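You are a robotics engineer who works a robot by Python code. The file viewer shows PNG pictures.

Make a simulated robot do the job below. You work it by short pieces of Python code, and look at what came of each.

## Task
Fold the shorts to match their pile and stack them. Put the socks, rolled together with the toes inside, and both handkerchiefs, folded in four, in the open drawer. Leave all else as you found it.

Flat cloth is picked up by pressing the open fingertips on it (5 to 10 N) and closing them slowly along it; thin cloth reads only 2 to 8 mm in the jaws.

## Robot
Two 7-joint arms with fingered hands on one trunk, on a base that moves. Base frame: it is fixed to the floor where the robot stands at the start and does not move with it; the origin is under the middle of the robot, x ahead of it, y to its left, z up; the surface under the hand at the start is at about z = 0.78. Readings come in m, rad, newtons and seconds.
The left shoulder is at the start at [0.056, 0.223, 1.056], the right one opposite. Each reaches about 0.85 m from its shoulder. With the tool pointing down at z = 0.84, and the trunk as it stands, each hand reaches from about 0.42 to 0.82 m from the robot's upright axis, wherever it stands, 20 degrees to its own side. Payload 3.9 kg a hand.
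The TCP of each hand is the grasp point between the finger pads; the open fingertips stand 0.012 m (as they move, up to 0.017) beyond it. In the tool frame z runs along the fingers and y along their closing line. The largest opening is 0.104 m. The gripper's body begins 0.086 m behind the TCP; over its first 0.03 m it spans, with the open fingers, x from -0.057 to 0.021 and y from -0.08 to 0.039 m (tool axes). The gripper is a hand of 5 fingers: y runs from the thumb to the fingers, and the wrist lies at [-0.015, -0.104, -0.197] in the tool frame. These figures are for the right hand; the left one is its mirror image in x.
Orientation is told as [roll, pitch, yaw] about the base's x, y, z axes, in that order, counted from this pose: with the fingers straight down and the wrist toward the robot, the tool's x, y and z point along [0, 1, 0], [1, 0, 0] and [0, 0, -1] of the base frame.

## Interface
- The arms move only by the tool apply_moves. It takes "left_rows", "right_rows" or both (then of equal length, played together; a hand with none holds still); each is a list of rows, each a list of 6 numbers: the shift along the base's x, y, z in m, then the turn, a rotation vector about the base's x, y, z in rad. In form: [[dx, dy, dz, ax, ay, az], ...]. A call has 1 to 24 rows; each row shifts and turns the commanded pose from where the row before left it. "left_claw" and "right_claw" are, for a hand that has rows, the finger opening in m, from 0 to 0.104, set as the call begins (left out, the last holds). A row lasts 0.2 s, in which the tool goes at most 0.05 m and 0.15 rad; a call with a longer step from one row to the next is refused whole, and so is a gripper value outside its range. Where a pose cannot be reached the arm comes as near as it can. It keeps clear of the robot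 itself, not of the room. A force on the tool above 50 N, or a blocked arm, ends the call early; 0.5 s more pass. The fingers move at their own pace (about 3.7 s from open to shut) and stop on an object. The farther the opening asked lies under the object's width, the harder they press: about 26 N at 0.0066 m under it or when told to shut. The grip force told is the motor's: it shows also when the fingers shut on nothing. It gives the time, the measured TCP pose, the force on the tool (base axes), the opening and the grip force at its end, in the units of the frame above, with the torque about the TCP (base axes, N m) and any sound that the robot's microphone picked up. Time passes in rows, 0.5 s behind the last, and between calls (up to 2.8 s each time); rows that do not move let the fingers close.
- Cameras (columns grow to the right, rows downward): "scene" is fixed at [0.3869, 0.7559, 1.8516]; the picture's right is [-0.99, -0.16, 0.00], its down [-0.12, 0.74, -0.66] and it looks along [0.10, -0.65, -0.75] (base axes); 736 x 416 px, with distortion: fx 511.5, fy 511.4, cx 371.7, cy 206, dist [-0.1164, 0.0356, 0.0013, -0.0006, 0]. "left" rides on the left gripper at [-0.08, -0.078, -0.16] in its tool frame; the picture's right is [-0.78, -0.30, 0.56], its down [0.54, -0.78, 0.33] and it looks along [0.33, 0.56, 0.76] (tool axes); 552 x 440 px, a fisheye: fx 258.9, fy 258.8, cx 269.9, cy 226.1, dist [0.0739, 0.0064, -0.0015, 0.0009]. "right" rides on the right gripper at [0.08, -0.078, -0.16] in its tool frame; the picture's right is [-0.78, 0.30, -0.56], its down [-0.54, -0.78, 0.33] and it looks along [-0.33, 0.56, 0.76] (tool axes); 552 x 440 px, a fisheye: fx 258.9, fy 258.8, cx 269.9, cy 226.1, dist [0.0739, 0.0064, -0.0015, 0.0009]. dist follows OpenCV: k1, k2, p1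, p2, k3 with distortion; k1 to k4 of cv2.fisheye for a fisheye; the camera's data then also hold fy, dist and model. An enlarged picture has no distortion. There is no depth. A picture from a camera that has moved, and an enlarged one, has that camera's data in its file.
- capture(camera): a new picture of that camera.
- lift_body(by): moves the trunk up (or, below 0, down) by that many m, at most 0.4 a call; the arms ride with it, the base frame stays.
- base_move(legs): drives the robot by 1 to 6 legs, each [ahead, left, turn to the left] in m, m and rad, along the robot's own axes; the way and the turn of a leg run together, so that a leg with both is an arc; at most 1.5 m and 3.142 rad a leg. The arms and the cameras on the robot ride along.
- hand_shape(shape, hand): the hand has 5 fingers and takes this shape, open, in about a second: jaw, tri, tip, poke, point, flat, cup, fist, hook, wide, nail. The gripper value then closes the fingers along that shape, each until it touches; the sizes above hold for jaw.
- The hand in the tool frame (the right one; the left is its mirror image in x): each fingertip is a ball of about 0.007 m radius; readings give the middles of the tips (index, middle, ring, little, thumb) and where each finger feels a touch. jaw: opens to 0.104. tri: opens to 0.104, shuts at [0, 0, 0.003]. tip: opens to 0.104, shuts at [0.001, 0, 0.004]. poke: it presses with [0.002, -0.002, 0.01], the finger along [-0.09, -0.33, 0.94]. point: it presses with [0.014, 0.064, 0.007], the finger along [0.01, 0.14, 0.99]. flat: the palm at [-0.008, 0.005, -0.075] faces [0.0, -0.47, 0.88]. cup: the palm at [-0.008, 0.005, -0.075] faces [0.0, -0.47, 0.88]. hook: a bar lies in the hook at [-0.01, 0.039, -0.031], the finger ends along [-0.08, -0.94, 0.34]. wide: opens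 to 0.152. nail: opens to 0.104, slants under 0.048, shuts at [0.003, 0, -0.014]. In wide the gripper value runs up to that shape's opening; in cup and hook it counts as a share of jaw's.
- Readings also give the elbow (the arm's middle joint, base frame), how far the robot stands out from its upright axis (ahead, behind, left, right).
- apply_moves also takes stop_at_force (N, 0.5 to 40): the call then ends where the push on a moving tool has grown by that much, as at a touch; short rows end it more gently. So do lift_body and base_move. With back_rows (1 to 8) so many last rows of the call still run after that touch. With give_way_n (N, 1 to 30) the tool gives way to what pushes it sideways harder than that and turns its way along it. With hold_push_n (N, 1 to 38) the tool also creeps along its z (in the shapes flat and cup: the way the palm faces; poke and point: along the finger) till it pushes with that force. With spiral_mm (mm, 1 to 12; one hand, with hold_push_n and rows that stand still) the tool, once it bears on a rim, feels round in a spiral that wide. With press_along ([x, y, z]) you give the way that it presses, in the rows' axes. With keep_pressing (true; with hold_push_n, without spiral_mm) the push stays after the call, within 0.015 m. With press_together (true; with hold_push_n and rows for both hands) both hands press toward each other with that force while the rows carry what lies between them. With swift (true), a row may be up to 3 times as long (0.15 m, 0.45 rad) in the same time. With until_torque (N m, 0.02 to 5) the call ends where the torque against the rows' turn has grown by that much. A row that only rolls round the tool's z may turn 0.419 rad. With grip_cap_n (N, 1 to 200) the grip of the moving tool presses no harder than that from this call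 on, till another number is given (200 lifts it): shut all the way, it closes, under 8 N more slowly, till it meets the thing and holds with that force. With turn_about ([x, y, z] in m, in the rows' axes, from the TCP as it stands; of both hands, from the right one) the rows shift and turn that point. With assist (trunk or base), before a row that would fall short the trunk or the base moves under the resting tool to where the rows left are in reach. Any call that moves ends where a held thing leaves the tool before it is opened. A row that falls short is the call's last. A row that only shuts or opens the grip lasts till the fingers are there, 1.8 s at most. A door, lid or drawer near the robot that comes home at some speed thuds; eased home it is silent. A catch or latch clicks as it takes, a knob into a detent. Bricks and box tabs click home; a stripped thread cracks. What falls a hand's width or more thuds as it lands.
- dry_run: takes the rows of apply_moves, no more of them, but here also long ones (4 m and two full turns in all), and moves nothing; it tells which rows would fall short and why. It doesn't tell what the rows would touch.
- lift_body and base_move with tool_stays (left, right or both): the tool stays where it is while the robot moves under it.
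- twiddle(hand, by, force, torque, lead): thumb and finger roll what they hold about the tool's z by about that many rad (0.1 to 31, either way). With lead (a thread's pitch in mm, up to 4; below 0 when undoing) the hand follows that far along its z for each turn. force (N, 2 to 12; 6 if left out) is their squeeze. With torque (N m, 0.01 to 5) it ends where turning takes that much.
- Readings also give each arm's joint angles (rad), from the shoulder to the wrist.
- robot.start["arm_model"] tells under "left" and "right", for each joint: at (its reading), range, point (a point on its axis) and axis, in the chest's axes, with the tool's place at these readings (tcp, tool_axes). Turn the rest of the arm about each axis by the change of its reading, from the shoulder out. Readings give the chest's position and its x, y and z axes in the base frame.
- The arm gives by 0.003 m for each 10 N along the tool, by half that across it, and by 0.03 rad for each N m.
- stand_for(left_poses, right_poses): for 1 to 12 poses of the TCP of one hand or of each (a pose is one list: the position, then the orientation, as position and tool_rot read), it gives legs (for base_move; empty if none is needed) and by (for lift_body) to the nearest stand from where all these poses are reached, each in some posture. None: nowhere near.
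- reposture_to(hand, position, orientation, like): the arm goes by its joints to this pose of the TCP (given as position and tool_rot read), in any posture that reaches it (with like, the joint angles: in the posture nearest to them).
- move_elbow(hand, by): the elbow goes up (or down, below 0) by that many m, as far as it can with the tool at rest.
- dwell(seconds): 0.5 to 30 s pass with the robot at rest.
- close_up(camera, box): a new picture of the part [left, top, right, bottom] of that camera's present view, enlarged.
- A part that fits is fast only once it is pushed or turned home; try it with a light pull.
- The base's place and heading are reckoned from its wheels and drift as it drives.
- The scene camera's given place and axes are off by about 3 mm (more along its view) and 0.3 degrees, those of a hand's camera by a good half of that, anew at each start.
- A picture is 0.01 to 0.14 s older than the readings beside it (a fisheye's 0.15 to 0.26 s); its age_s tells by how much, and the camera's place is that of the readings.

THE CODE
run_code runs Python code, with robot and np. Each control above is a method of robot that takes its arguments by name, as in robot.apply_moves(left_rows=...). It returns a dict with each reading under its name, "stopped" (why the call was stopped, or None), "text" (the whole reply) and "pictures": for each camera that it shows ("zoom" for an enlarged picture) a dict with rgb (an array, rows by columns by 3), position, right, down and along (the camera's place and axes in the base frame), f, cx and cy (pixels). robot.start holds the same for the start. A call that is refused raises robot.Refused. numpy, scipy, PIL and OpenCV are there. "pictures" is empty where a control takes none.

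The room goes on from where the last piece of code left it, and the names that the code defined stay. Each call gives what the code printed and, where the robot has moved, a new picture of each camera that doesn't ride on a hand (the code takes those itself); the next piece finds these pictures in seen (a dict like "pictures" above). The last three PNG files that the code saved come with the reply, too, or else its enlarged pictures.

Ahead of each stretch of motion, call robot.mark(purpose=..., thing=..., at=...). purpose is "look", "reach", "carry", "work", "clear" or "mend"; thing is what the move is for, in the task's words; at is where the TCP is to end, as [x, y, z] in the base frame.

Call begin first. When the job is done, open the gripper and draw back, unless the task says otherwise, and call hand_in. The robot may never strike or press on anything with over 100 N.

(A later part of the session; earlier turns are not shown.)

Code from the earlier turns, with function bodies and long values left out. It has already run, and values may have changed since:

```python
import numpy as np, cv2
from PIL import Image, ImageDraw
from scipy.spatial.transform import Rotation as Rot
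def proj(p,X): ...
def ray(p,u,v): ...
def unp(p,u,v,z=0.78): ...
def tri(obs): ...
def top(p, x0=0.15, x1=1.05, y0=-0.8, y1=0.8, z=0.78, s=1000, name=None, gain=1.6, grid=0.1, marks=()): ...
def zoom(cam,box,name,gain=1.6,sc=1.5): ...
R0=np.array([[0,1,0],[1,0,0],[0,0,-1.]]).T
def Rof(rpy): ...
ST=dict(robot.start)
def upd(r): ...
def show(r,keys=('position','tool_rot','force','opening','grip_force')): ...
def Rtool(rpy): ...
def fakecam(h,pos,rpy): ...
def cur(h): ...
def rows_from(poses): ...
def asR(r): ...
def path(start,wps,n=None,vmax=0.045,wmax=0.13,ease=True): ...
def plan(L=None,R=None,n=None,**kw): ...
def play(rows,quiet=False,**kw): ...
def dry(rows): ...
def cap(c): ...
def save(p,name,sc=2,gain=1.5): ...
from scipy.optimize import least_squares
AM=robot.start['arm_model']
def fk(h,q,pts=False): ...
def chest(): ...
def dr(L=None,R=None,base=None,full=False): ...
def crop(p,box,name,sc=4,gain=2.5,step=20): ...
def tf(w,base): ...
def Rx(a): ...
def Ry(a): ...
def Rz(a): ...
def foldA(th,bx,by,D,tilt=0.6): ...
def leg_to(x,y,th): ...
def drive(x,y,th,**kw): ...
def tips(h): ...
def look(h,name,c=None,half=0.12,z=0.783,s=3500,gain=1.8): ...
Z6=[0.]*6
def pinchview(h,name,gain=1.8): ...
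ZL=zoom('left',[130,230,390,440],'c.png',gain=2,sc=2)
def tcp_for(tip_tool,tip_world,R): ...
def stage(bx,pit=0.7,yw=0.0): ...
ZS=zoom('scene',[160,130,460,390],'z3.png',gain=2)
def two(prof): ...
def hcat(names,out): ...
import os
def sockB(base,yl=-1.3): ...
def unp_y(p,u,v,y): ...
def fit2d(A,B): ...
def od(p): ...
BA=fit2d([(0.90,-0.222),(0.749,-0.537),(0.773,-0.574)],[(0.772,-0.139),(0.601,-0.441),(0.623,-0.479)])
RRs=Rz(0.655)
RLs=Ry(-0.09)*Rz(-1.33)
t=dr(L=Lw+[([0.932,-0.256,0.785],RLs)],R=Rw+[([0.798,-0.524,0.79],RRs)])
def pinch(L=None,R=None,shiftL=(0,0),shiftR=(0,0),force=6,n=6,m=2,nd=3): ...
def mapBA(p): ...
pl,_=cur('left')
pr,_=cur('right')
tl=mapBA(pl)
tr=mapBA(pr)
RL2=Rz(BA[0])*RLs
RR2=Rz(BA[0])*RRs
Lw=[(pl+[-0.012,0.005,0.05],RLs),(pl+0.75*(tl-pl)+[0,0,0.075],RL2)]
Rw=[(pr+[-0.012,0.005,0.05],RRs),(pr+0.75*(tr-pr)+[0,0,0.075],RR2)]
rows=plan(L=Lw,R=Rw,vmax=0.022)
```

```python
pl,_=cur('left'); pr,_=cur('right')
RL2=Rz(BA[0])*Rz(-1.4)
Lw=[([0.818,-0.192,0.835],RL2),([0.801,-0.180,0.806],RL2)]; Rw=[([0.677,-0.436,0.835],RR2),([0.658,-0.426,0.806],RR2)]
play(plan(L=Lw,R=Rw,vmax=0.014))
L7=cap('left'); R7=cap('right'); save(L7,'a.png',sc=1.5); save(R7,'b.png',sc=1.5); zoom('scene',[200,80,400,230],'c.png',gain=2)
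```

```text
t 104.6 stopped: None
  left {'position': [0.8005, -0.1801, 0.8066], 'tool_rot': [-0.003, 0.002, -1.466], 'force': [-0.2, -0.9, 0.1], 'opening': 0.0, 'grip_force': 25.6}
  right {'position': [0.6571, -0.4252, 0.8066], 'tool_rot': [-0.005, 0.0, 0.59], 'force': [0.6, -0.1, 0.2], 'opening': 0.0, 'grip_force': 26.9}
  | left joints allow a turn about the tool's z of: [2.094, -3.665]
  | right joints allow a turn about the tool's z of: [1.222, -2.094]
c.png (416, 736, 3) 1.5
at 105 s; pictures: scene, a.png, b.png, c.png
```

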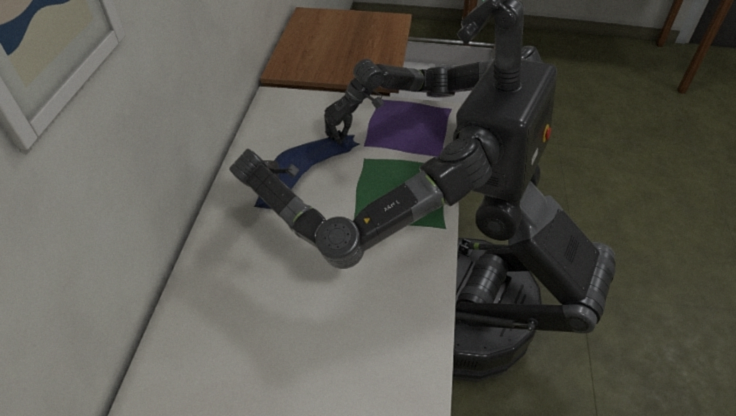

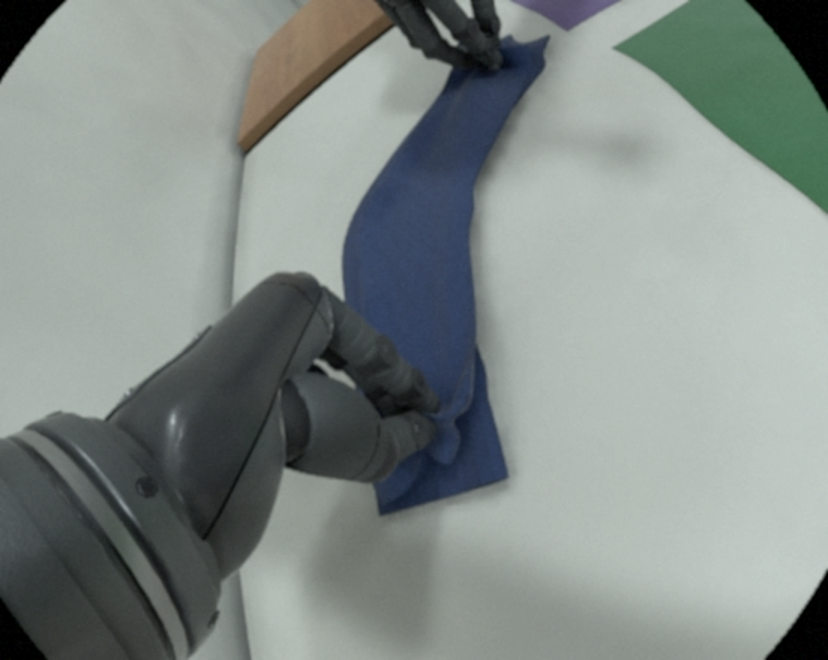

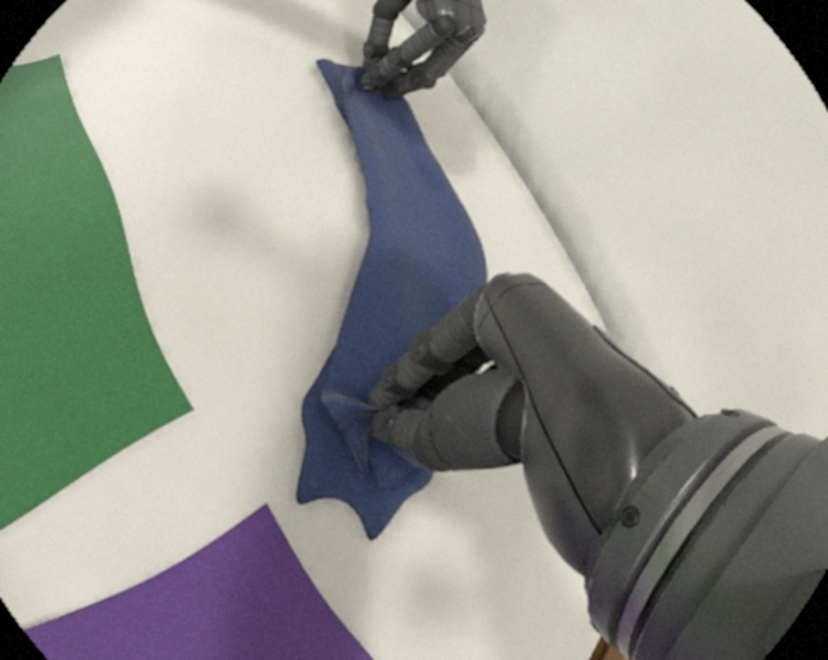

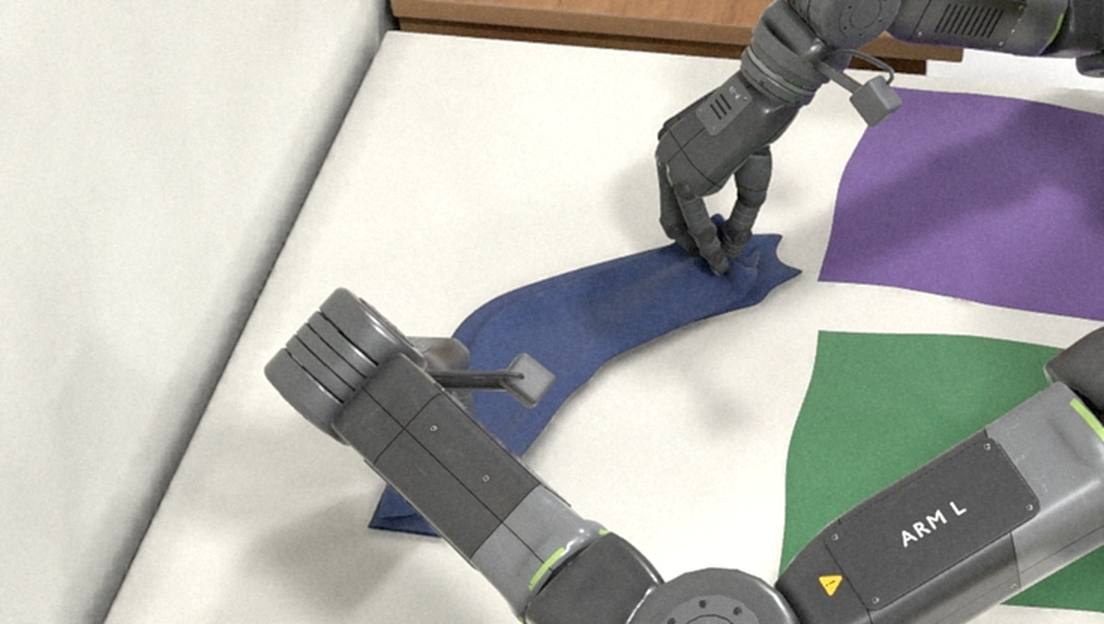

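```python
robot.mark(purpose='clear',thing='socks',at=[0.80,-0.166,0.80])
dL=np.array([0,0.015,0]); dR=np.array([-0.0125,-0.0083,0])
rl=[[0,0.001,-0.003,0,0,0]]*2+[list(dL/5)+[0,0,0]]*5
rr=[[0,0,-0.003,0,0,0]]*2+[list(dR/5)+[0,0,0]]*5
play({'left_rows':rl,'right_rows':rr},left_claw=0.04,right_claw=0.04)
pr,_=cur('right'); pl,_=cur('left')
rows=plan(L=[(pl+[-0.005,0.005,0.04],RL2),([0.66,-0.04,0.87],Rz(-0.9))],R=[(pr+[0,0,0.03],RR2)])
if 'every row' in dry(rows): play(rows)
def views(sb=[220,90,400,220],lt=True):
    global L7,R7,ZS
    L7=cap('left'); R7=cap('right')
    ZS=zoom('scene',sb,'c.png',gain=2.4)
    save(R7,'b.png',sc=1.5,gain=1.8); save(L7,'a.png',sc=1.5,gain=2)
views()
```

```text
t 106.7 stopped: None
  left {'position': [0.8008, -0.1633, 0.8005], 'tool_rot': [-0.005, 0.002, -1.466], 'force': [-0.3, -0.4, 0.0], 'opening': 0.0405, 'grip_force': 0.1}
  right {'position': [0.6451, -0.4339, 0.8004], 'tool_rot': [-0.004, 0.0, 0.59], 'force': [-0.1, -0.3, 0.1], 'opening': 0.0399, 'grip_force': 0.1}
  | left joints allow a turn about the tool's z of: [2.094, -3.665]
  | right joints allow a turn about the tool's z of: [1.222, -2.967]
8 rows: every row is in reach
t 109.4 stopped: None
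  left {'position': [0.6608, -0.0402, 0.8695], 'tool_rot': [0.003, 0.002, -0.902], 'force': [-0.3, -0.2, 0.4], 'opening': 0.0405, 'grip_force': 0.0}
  right {'position': [0.6448, -0.4339, 0.8301], 'tool_rot': [-0.004, 0.002, 0.581], 'force': [-0.2, -0.2, 0.3], 'opening': 0.0399, 'grip_force': 0.0}
  | left joints allow a turn about the tool's z of: [3.142, -1.745]
  | right joints allow a turn about the tool's z of: [2.793, -2.967]
c.png (416, 736, 3) 1.5
at 109 s; pictures: scene, c.png, b.png, a.png
```

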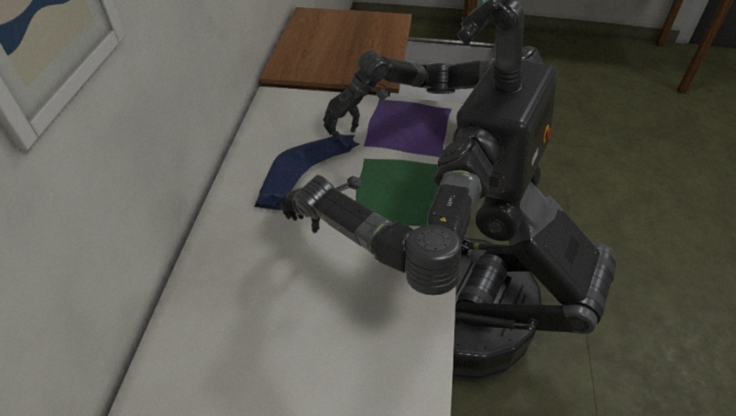

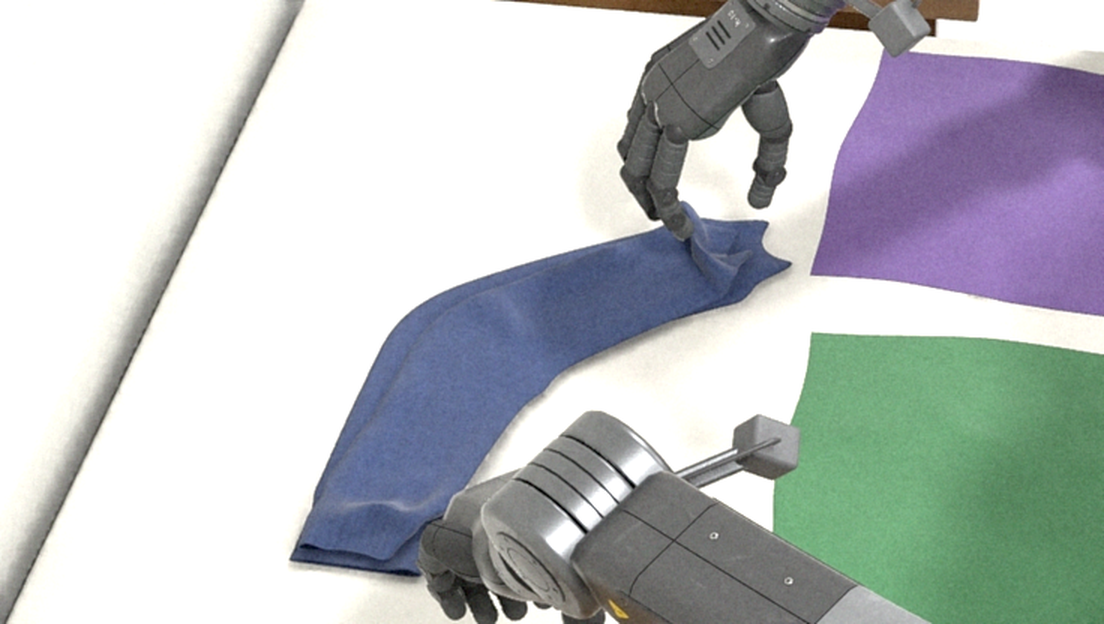

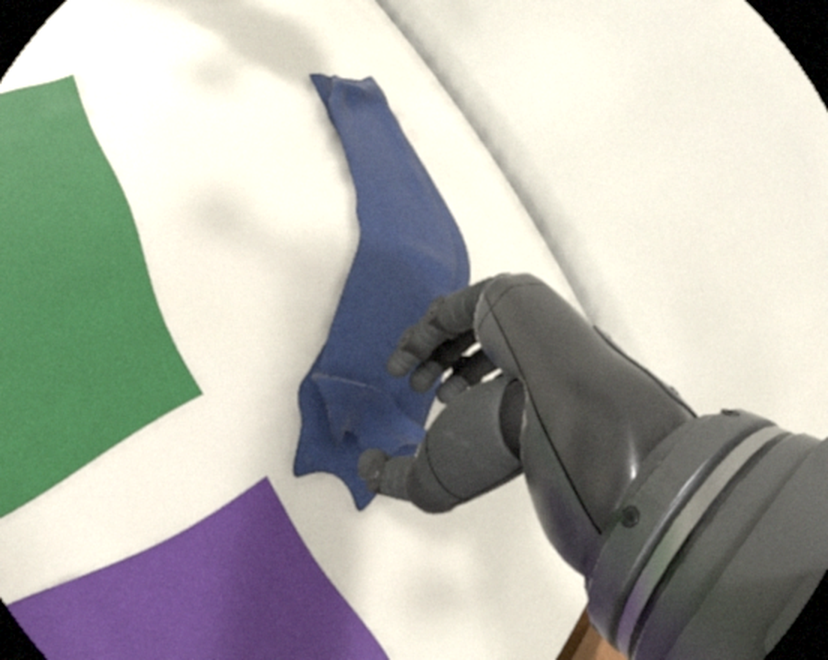

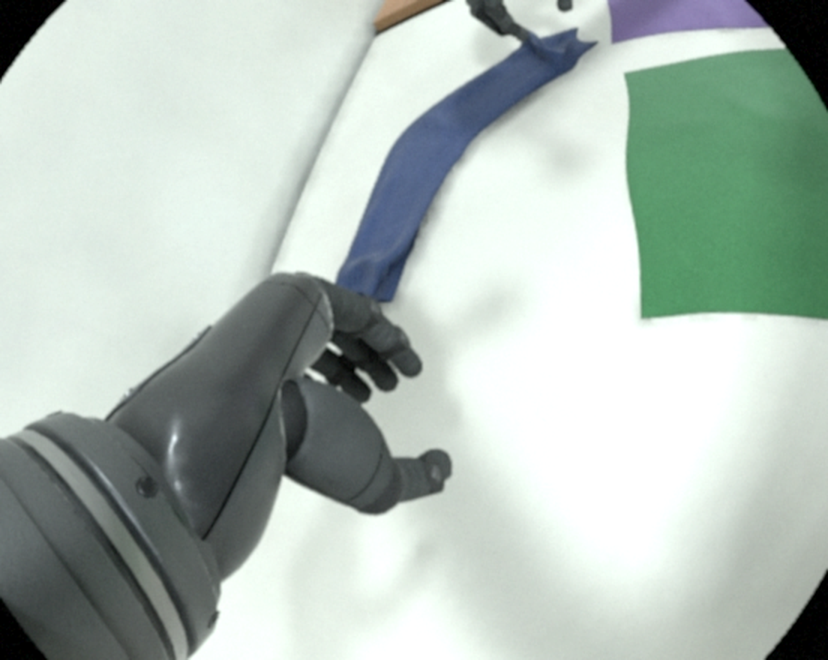

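```python
print(ST['text'])
ZR=zoom('right',[170,220,310,360],'a.png',gain=2.2,sc=2)
R8=cap('right')
top(R8,x0=0.56,x1=0.88,y0=-0.52,y1=-0.10,z=0.786,s=2600,name='b.png',grid=0.02,gain=2,marks=tips('right'))
ZS=zoom('scene',[240,105,380,220],'tmp.png',gain=2.4); os.remove('tmp.png')
top(od(ZS),x0=0.56,x1=0.88,y0=-0.52,y1=-0.10,z=0.786,s=2600,name='c.png',grid=0.02,gain=2.4)
```

```text
time_s: 109.4
left_position: [0.6608, -0.0402, 0.8695]
left_tool_rot: [0.003, 0.002, -0.902]
left_force: [-0.3, -0.2, 0.4]
left_wrist_torque: [0.07, -0.03, 0.04]
left_opening: 0.0405
left_grip_force: 0.0
left_shape: jaw
left_fingertips: [[-0.0057, 0.0271, 0.0046], [0.0105, 0.0274, 0.0041], [0.027, 0.0268, 0.0004], [0.0428, 0.0297, -0.0124], [0.0004, -0.029, 0.0036]]
left_joint angles: [1.011, 1.892, -0.972, 2.124, 1.911, -0.763, -0.356]
left_elbow: [0.358, 0.214, 1.123]
right_position: [0.6448, -0.4339, 0.8301]
right_tool_rot: [-0.004, 0.002, 0.581]
right_force: [-0.2, -0.2, 0.3]
right_wrist_torque: [0.0, -0.02, 0.0]
right_opening: 0.0399
right_grip_force: 0.0
right_shape: jaw
right_fingertips: [[0.0056, 0.0274, 0.0039], [-0.011, 0.0279, 0.0045], [-0.0277, 0.0267, -0.0002], [-0.0409, 0.0299, -0.012], [-0.0004, -0.0274, 0.003]]
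right_joint angles: [1.122, 0.265, -0.892, 1.784, 0.888, -1.468, 0.176]
right_elbow: [0.364, -0.681, 0.884]
left joints allow a turn about the tool's z of: [3.142, -1.745]
right joints allow a turn about the tool's z of: [2.793, -2.967]
trunk travel left (down, up): [-0.181, 0.21]
robot x, y, heading: [0.1663, -0.2885, -0.367]
stands out: [0.57, 0.42, 0.61, 0.36]
chest position: [0.1831, -0.2942, 1.0627]
chest axes: [[0.9209, -0.3559, -0.1593], [0.3602, 0.9329, -0.0019], [0.1493, -0.0556, 0.9872]]
a.png (552, 552, 3) 2
tmp.png (416, 736, 3) 1.5
at 109 s; pictures: a.png, b.png, c.png
```

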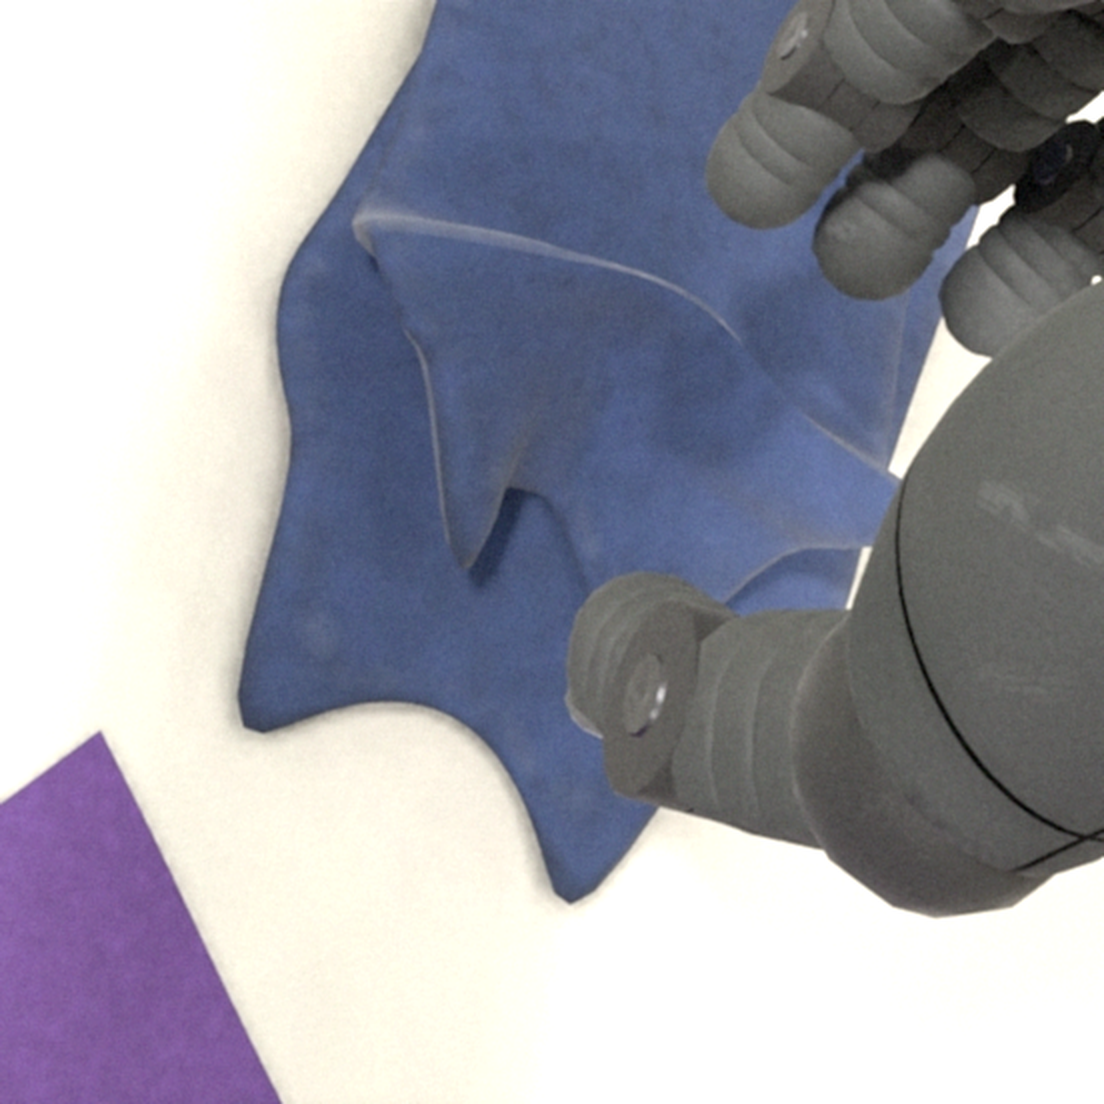

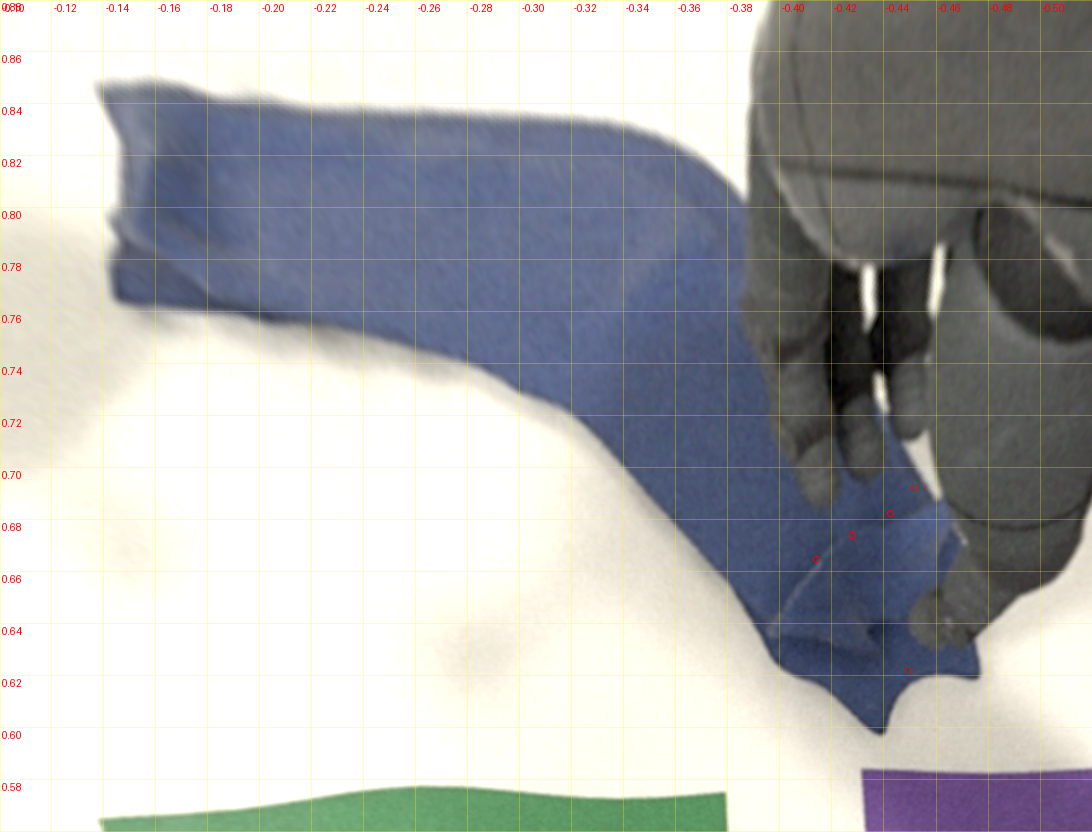

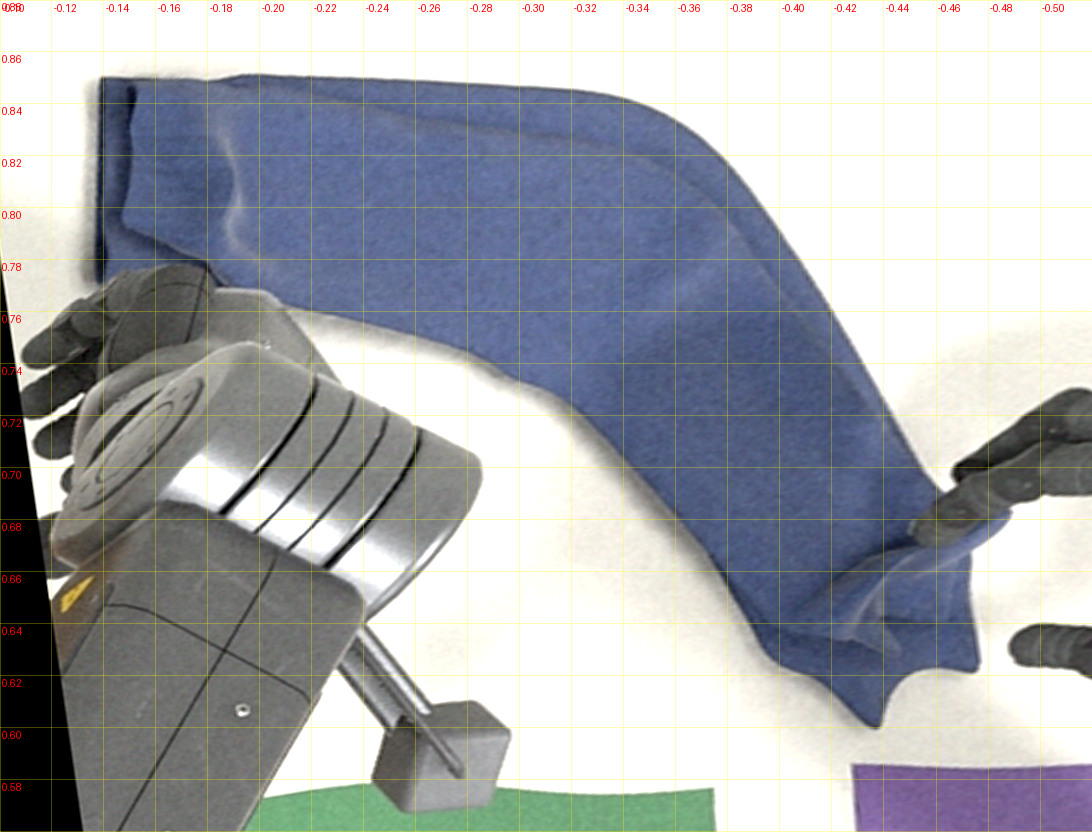

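```python
def RT(psi,th): return Rz(psi)*Ry(th)
stations=[((0.663,-0.42),0.62),((0.72,-0.38),0.7),((0.765,-0.34),1.0),((0.79,-0.28),1.35),((0.805,-0.19),1.5)]
def rng(base):
    out=[]
    for (x,y),psi in stations:
        res=[]
        for sgn,vals in((-1,(0.75,0.6,0.45,0.3,0)),(1,(1.3,1.1,0.9,0.7,0.5,0.3,0))):
            best=None
            for v in vals:
                W=[([x,y,0.85],RT(psi,0),base),([x,y,0.81],RT(psi,sgn*v),base)]
                if 'every row' in dr(R=W): best=sgn*v; break
            res.append(best)
        out.append(tuple(res))
    return out
for base in [None,(0.17,-0.29,0.0),(0.17,-0.29,0.3),(0.17,-0.2,0.3),(0.17,-0.2,0.55),(0.17,-0.1,0.3)]:
    print(base,rng(base))
```

```text
None [(-0.75, 0.9), (-0.75, 0.5), (-0.75, 0.3), (None, None), (None, None)]
(0.17, -0.29, 0.0) [(-0.75, 1.3), (-0.75, 1.1), (-0.75, 0.7), (-0.75, 0.5), (-0.75, 0)]
(0.17, -0.29, 0.3) [(-0.75, 1.3), (-0.75, 1.3), (-0.75, 1.1), (-0.75, 1.1), (-0.75, 0.7)]
(0.17, -0.2, 0.3) [(-0.75, 1.3), (-0.75, 1.3), (-0.75, 1.3), (-0.75, 1.3), (-0.75, 1.1)]
(0.17, -0.2, 0.55) [(-0.75, 1.3), (-0.75, 1.3), (-0.75, 1.3), (-0.75, 1.3), (-0.75, 1.3)]
(0.17, -0.1, 0.3) [(-0.75, 1.3), (-0.75, 1.3), (-0.75, 1.3), (-0.75, 1.3), (-0.75, 1.3)]
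at 109 s; pictures: scene
```

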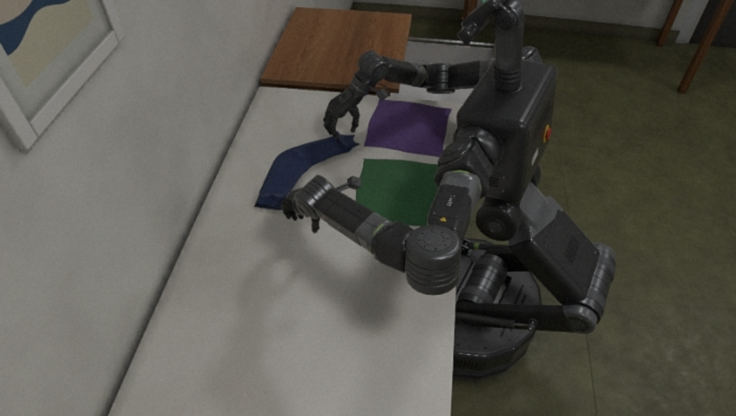

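```python
robot.mark(purpose='reach',thing='socks',at=[0.645,-0.434,0.83])
drive(0.165,-0.17,0.35,tool_stays='both')
print(ST['left_elbow'],ST['right_elbow'],ST['right_joint angles'])
R8=cap('right')
top(R8,x0=0.56,x1=0.88,y0=-0.52,y1=-0.10,z=0.786,s=2600,name='b.png',grid=0.02,gain=2,marks=tips('right'))
def ik(h,pos,R,q0,wz=0.0,zt=None):
    cp,cR=chest(); T=R.as_matrix()@R0; lo,hi=np.array(AM[h]['range']).T
    def f(q):
        p,Tq,o=fk(h,q,True)
        e=np.r_[(cp+cR@p-pos)*10,Rot.from_matrix((cR@Tq)@T.T).as_rotvec()*2,0.01*(q-q0)]
        if zt is not None: e=np.r_[e,wz*((cp+cR@o[3])[2]-zt)]
        return e
    s=least_squares(f,np.clip(q0,lo+1e-3,hi-1e-3),bounds=(lo,hi)); p,Tq,o=fk(h,s.x,True)
    return s.x,cp+o@cR.T,np.linalg.norm(s.fun[:6])
q=np.array(ST['right_joint angles'])
for (x,y),psi in stations:
    for th_ in(-0.7,0,1.1):
        qq,o,e=ik('right',np.array([x,y,0.805]),RT(psi,th_),q); print((x,y),th_,qq.round(2),'elbow',o[3].round(2),'wrist',o[5].round(2),round(e,3))
```

```text
t 114.0 stopped: None
  left {'position': [0.6582, -0.0354, 0.8699], 'tool_rot': [0.002, 0.005, -0.888], 'force': [-0.2, -0.1, 0.4], 'opening': 0.0405, 'grip_force': 0.1}
  right {'position': [0.6466, -0.4291, 0.8301], 'tool_rot': [0.004, -0.005, 0.595], 'force': [-0.1, -0.2, 0.2], 'opening': 0.0399, 'grip_force': 0.1}
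  | cut short: leg 1
  base [0.1741, -0.2112, 0.13]
[0.405, 0.258, 0.962] [0.366, -0.711, 0.9441] [0.574, 1.171, -0.339, 2.208, 1.155, -1.241, 0.286]
(0.663, -0.42) -0.7 [-0.26  1.01  0.11  2.19  1.09 -0.25 -0.14] elbow [ 0.24 -0.71  0.89] wrist [ 0.5  -0.55  0.89] 0.0
(0.663, -0.42) 0 [ 0.6   1.09 -0.41  2.13  1.1  -1.23  0.22] elbow [ 0.38 -0.7   0.92] wrist [ 0.59 -0.49  1.  ] 0.0
(0.663, -0.42) 1.1 [ 1.49  0.61 -1.38  1.29  1.45 -2.01  0.19] elbow [ 0.55 -0.56  0.99] wrist [ 0.78 -0.36  0.99] 0.0
(0.72, -0.38) -0.7 [ 0.25  1.09 -0.37  2.01  1.08 -0.21 -0.06] elbow [ 0.33 -0.7   0.9 ] wrist [ 0.57 -0.52  0.89] 0.0
(0.72, -0.38) 0 [ 0.82  0.87 -0.54  1.91  1.07 -1.31  0.08] elbow [ 0.44 -0.65  0.9 ] wrist [ 0.65 -0.46  1.  ] 0.0
(0.72, -0.38) 1.1 [ 1.52  0.35 -1.36  0.89  1.31 -2.01 -0.06] elbow [ 0.58 -0.48  1.  ] wrist [ 0.83 -0.31  0.99] 0.0
(0.765, -0.34) -0.7 [ 0.47  0.6  -0.11  1.67  1.6  -0.9  -0.92] elbow [ 0.38 -0.59  0.81] wrist [ 0.67 -0.52  0.89] 0.0
(0.765, -0.34) 0 [ 0.99  0.69 -0.61  1.6   1.2  -1.35 -0.33] elbow [ 0.49 -0.59  0.9 ] wrist [ 0.72 -0.44  1.  ] 0.0
(0.765, -0.34) 1.1 [ 1.49  0.03 -1.02  0.48  0.76 -1.99 -0.54] elbow [ 0.57 -0.37  0.99] wrist [ 0.85 -0.24  0.99] 0.001
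(0.79, -0.28) -0.7 [ 0.79  0.41 -0.18  1.26  1.69 -1.27 -1.21] elbow [ 0.47 -0.52  0.83] wrist [ 0.76 -0.49  0.89] 0.0
(0.79, -0.28) 0 [ 1.14  0.46 -0.65  1.28  1.29 -1.46 -0.73] elbow [ 0.53 -0.52  0.91] wrist [ 0.78 -0.39  1.  ] 0.0
(0.79, -0.28) 1.1 [ 1.58 -0.25 -1.01  0.13  0.61 -1.78 -0.89] elbow [ 0.55 -0.29  1.02] wrist [ 0.83 -0.16  0.99] 0.041
(0.805, -0.19) -0.7 [ 0.97  0.22 -0.27  0.99  1.64 -1.33 -1.32] elbow [ 0.51 -0.46  0.85] wrist [ 0.81 -0.4   0.89] 0.0
(0.805, -0.19) 0 [ 1.27  0.22 -0.69  1.    1.25 -1.46 -0.88] elbow [ 0.56 -0.44  0.93] wrist [ 0.81 -0.3   1.  ] 0.0
(0.805, -0.19) 1.1 [ 1.59 -0.38 -1.08  0.13  0.66 -1.68 -0.92] elbow [ 0.53 -0.25  1.03] wrist [ 0.79 -0.09  1.  ] 0.325
at 114 s; pictures: scene, b.png
```

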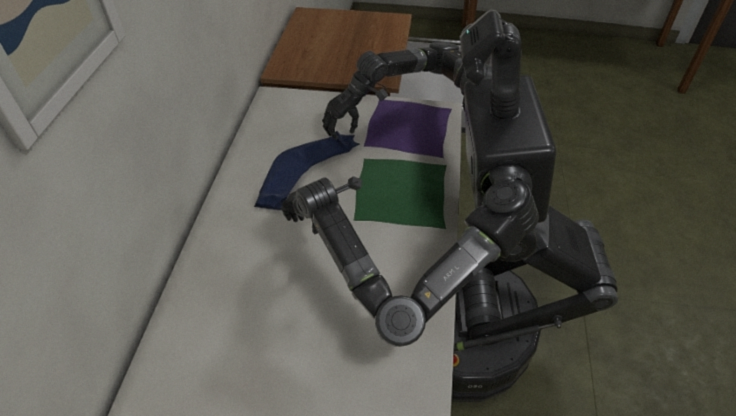

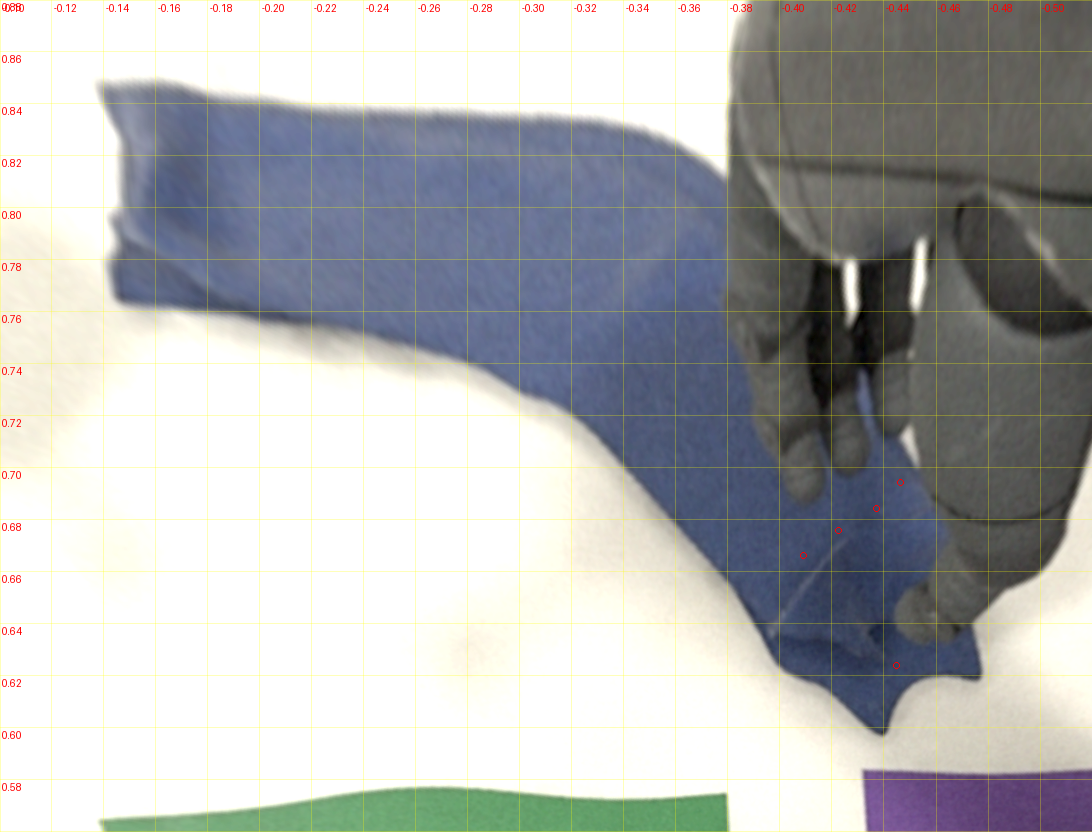

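```python
O=np.array([0.621,-0.449]); psi0=0.62; e0=np.array([np.cos(psi0),np.sin(psi0)])
def S(s,z,lat=0): return np.r_[O+s*e0+lat*np.array([-e0[1],e0[0]]),z]
robot.mark(purpose='reach',thing='socks',at=[float(v) for v in S(0.036,0.795)])
play(plan(R=[(S(0.036,0.822,0.002),Rz(psi0)),(S(0.036,0.801,0.002),Rz(psi0))],n=4),right_claw=0.05,quiet=True)
r=upd(robot.apply_moves(right_rows=[Z6]*4,hold_push_n=6)); show(r)
robot.mark(purpose='work',thing='socks',at=[float(v) for v in S(0.058,0.795)])
d=0.021*e0/8
r=upd(robot.apply_moves(right_rows=[[d[0],d[1],0,0,0,0]]*8+[Z6]*2,right_claw=0.0,hold_push_n=6)); show(r); print(ST['right_fingertips'])
def box_at(cam,X,w,h=None):
    p=cap(cam); u,v=proj(p,np.array(X,float)); H,W=p['rgb'].shape[:2]; h=h or w
    u=min(max(u,w/2),W-w/2); v=min(max(v,h/2),H-h/2)
    return [int(u-w/2),int(v-h/2),int(u+w/2),int(v+h/2)]
def v3(X,wr=150,wl=100,ws=110,gain=2.3):
    global ZR,ZL,ZS
    ZR=robot.close_up(camera='right',box=box_at('right',X,wr))['pictures']['zoom']
    ZL=robot.close_up(camera='left',box=box_at('left',X,wl))['pictures']['zoom']
    ZS=robot.close_up(camera='scene',box=box_at('scene',X,ws,ws*416/736))['pictures']['zoom']
    g=lambda p:(255*np.clip(p['rgb']/255.*gain,0,1)**0.8).astype(np.uint8)
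    Image.fromarray(np.hstack([g(ZR),g(ZL)])).resize((1656,828),Image.LANCZOS).save('a.png'); save(ZS,'c.png',sc=1.3,gain=gain)
v3(cur('right')[0])
```

```text
t 117.2 stopped: None
  left {'position': [0.658, -0.0348, 0.8697], 'tool_rot': [0.002, 0.005, -0.888], 'force': [-0.1, -0.2, 0.1], 'opening': 0.0405, 'grip_force': 0.1}
  right {'position': [0.6497, -0.4249, 0.794], 'tool_rot': [-0.007, -0.007, 0.616], 'force': [-1.3, 0.3, 5.3], 'opening': 0.0493, 'grip_force': 0.0}
  | right joints allow a turn about the tool's z of: [2.269, -3.491]
t 119.9 stopped: None
  left {'position': [0.658, -0.0347, 0.8698], 'tool_rot': [0.002, 0.005, -0.888], 'force': [-0.3, -0.3, 0.4], 'opening': 0.0405, 'grip_force': 0.1}
  right {'position': [0.6661, -0.4128, 0.7943], 'tool_rot': [-0.003, -0.002, 0.618], 'force': [-0.2, -1.0, 6.0], 'opening': 0.0, 'grip_force': 25.7}
  | right joints allow a turn about the tool's z of: [2.443, -3.316]
[[0.0055, 0.002, 0.0039], [-0.0103, 0.0027, 0.0033], [-0.0279, 0.0002, 0.0008], [-0.042, 0.002, -0.0118], [-0.0002, -0.0146, 0.0037]]
at 120 s; pictures: scene, a.png, c.png
```

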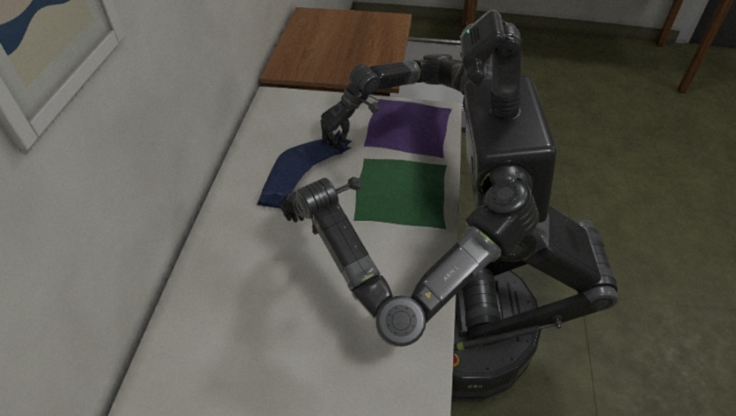

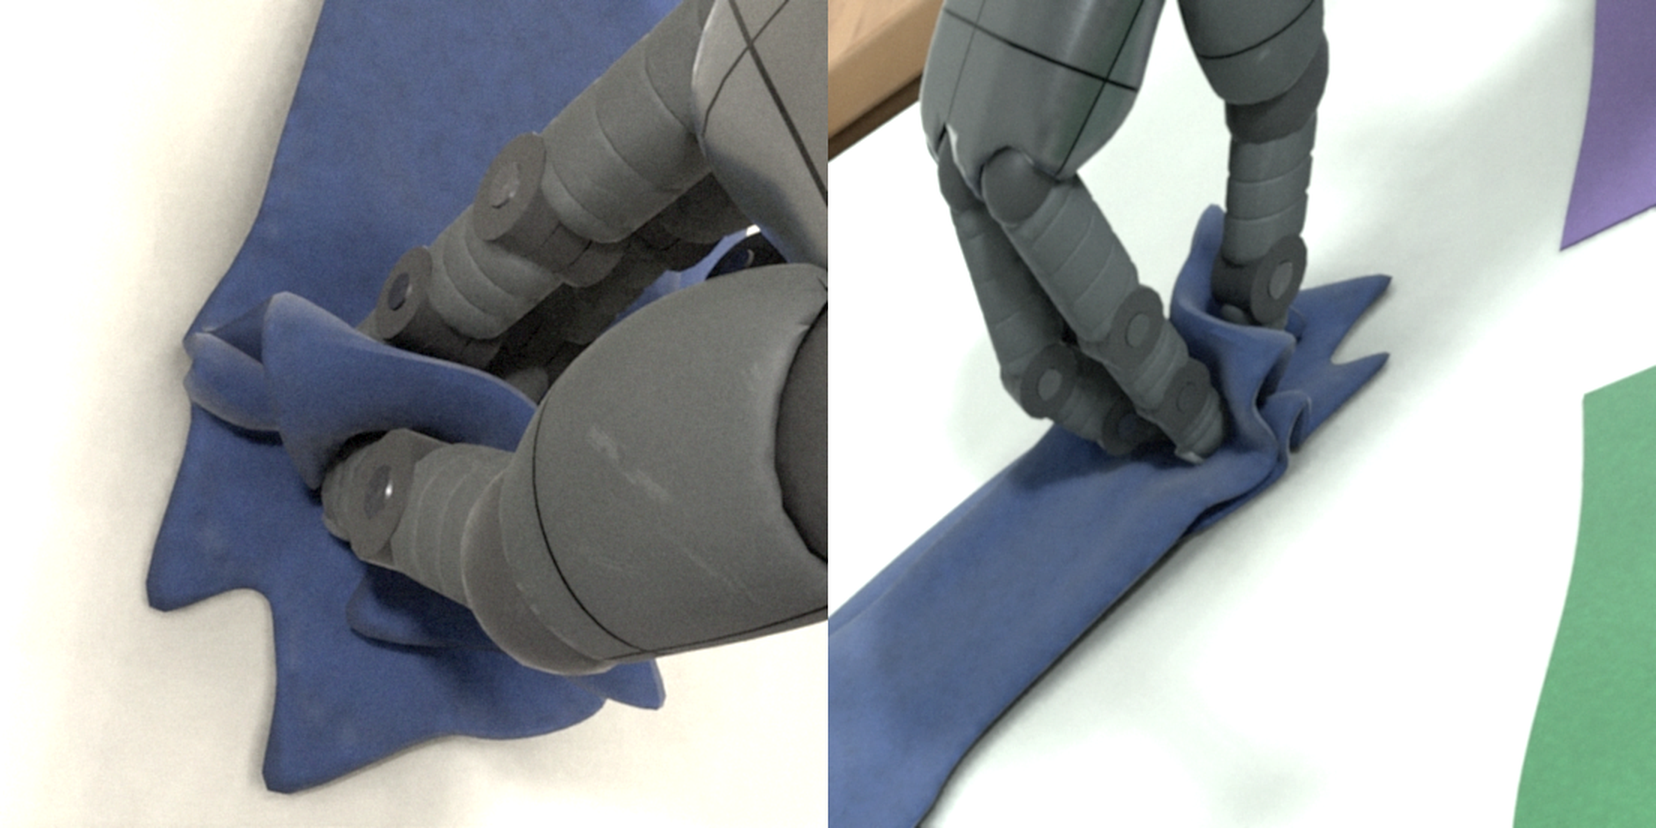

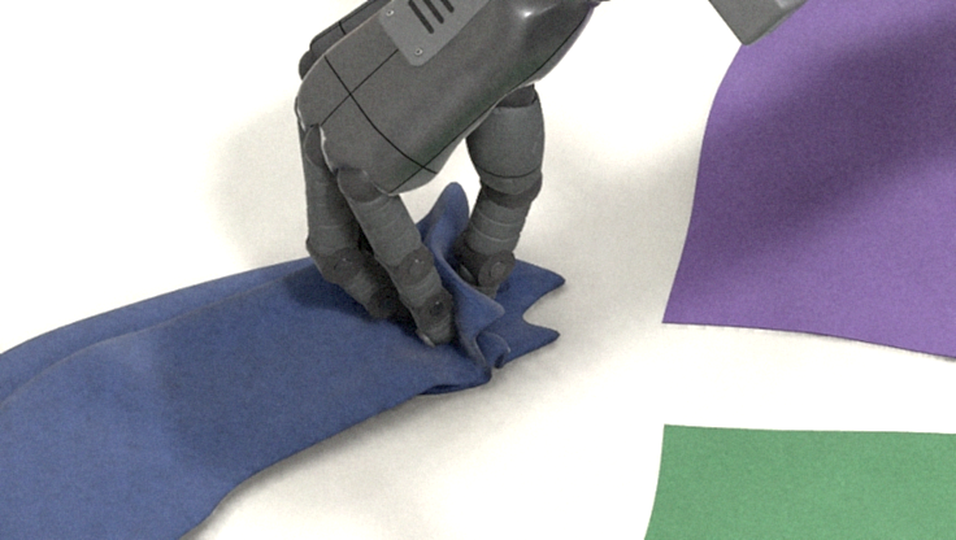

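```python
W=[(S(0.061,0.813,0.002),RT(psi0,0.15)),(S(0.082,0.832,0.002),RT(psi0,0.5)),(S(0.107,0.827,0.002),RT(psi0,0.85)),(S(0.118,0.814,0.002),RT(psi0,1.0))]
rows=plan(R=W,vmax=0.02,wmax=0.12)
robot.mark(purpose='work',thing='socks',at=[float(v) for v in W[-1][0]])
if 'every row' in dry(rows):
    play(rows); print(ST['right_elbow']); v3(cur('right')[0]-[0.01,0.01,0.01])
```

```text
10 rows: every row is in reach
t 123.4 stopped: None
  left {'position': [0.6582, -0.0343, 0.8697], 'tool_rot': [0.0, 0.005, -0.888], 'force': [-0.2, -0.4, 0.4], 'opening': 0.0405, 'grip_force': 0.1}
  right {'position': [0.7157, -0.3795, 0.8106], 'tool_rot': [0.007, 1.0, 0.623], 'force': [-0.8, 1.1, 0.4], 'opening': 0.0, 'grip_force': 26.0}
  | right joints allow a turn about the tool's z of: [1.571, -0.698]
[0.568, -0.509, 0.997]
at 124 s; pictures: scene, a.png, c.png
```

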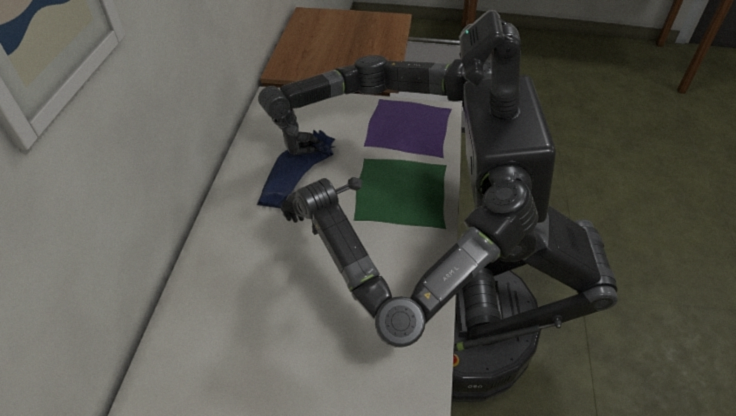

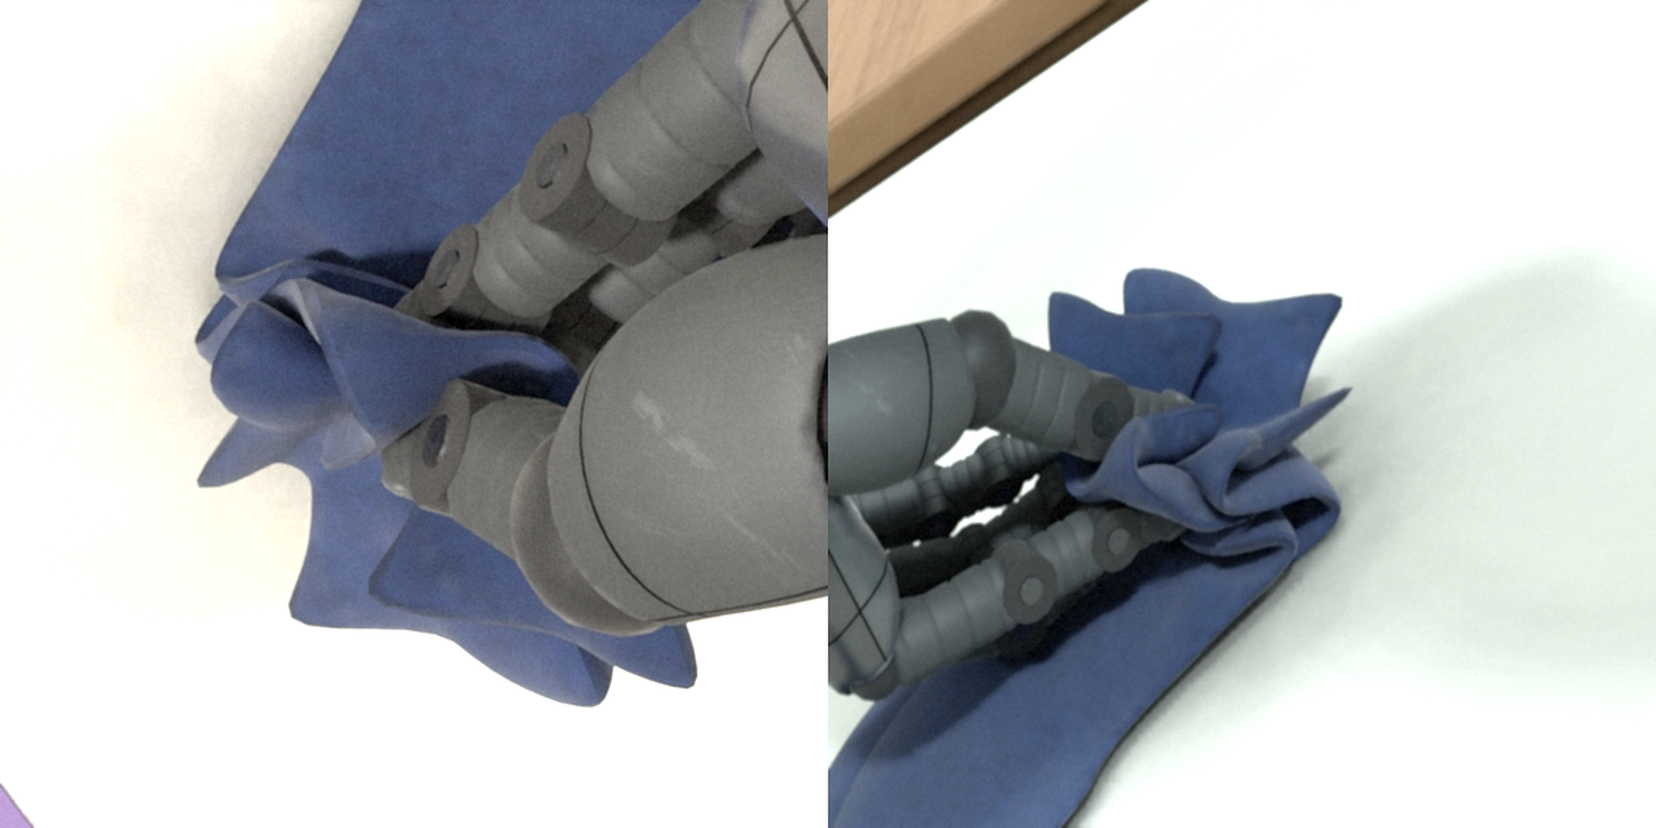

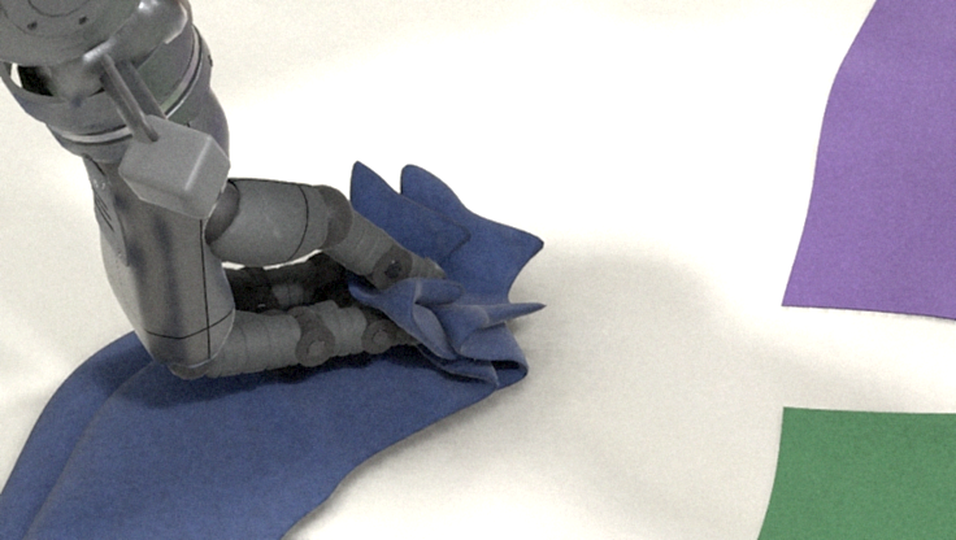

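```python
rows=plan(R=[(S(0.120,0.822,0.002),RT(psi0,1.0))],n=3)['right_rows']
W=[(S(0.120,0.822,0.002),RT(psi0,1.0)),(S(0.152,0.83,0.002),RT(psi0,0.9))]
rows=rows+path((W[0][0],W[0][1]),W[1:],n=3)
robot.mark(purpose='clear',thing='socks',at=[float(v) for v in W[-1][0]])
play({'right_rows':rows},right_claw=0.02,quiet=True)
W=[(S(0.16,0.865,0.002),RT(psi0,0.5)),(S(0.11,0.87,0.002),RT(psi0,-0.3))]
rows=plan(R=W)
robot.mark(purpose='reach',thing='socks',at=[float(v) for v in W[-1][0]])
if 'every row' in dry(rows):
    play(rows,right_claw=0.07); print(ST['right_elbow']); v3(S(0.11,0.80),wr=130)
    top(od(ZS),x0=0.62,x1=0.86,y0=-0.48,y1=-0.22,z=0.79,s=3500,name='b.png',grid=0.02,gain=2.4,marks=[S(s,0) for s in np.arange(0.04,0.2,0.02)])
```

```text
11 rows: every row is in reach
t 128.8 stopped: None
  left {'position': [0.6583, -0.0352, 0.8698], 'tool_rot': [0.002, 0.005, -0.888], 'force': [-0.2, -0.7, 0.3], 'opening': 0.0405, 'grip_force': 0.1}
  right {'position': [0.7089, -0.3834, 0.8703], 'tool_rot': [0.004, -0.305, 0.62], 'force': [0.1, -0.6, 0.0], 'opening': 0.0676, 'grip_force': 0.1}
  | right joints allow a turn about the tool's z of: [2.269, -3.491]
[0.392, -0.72, 1.015]
at 129 s; pictures: scene, a.png, c.png, b.png
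```

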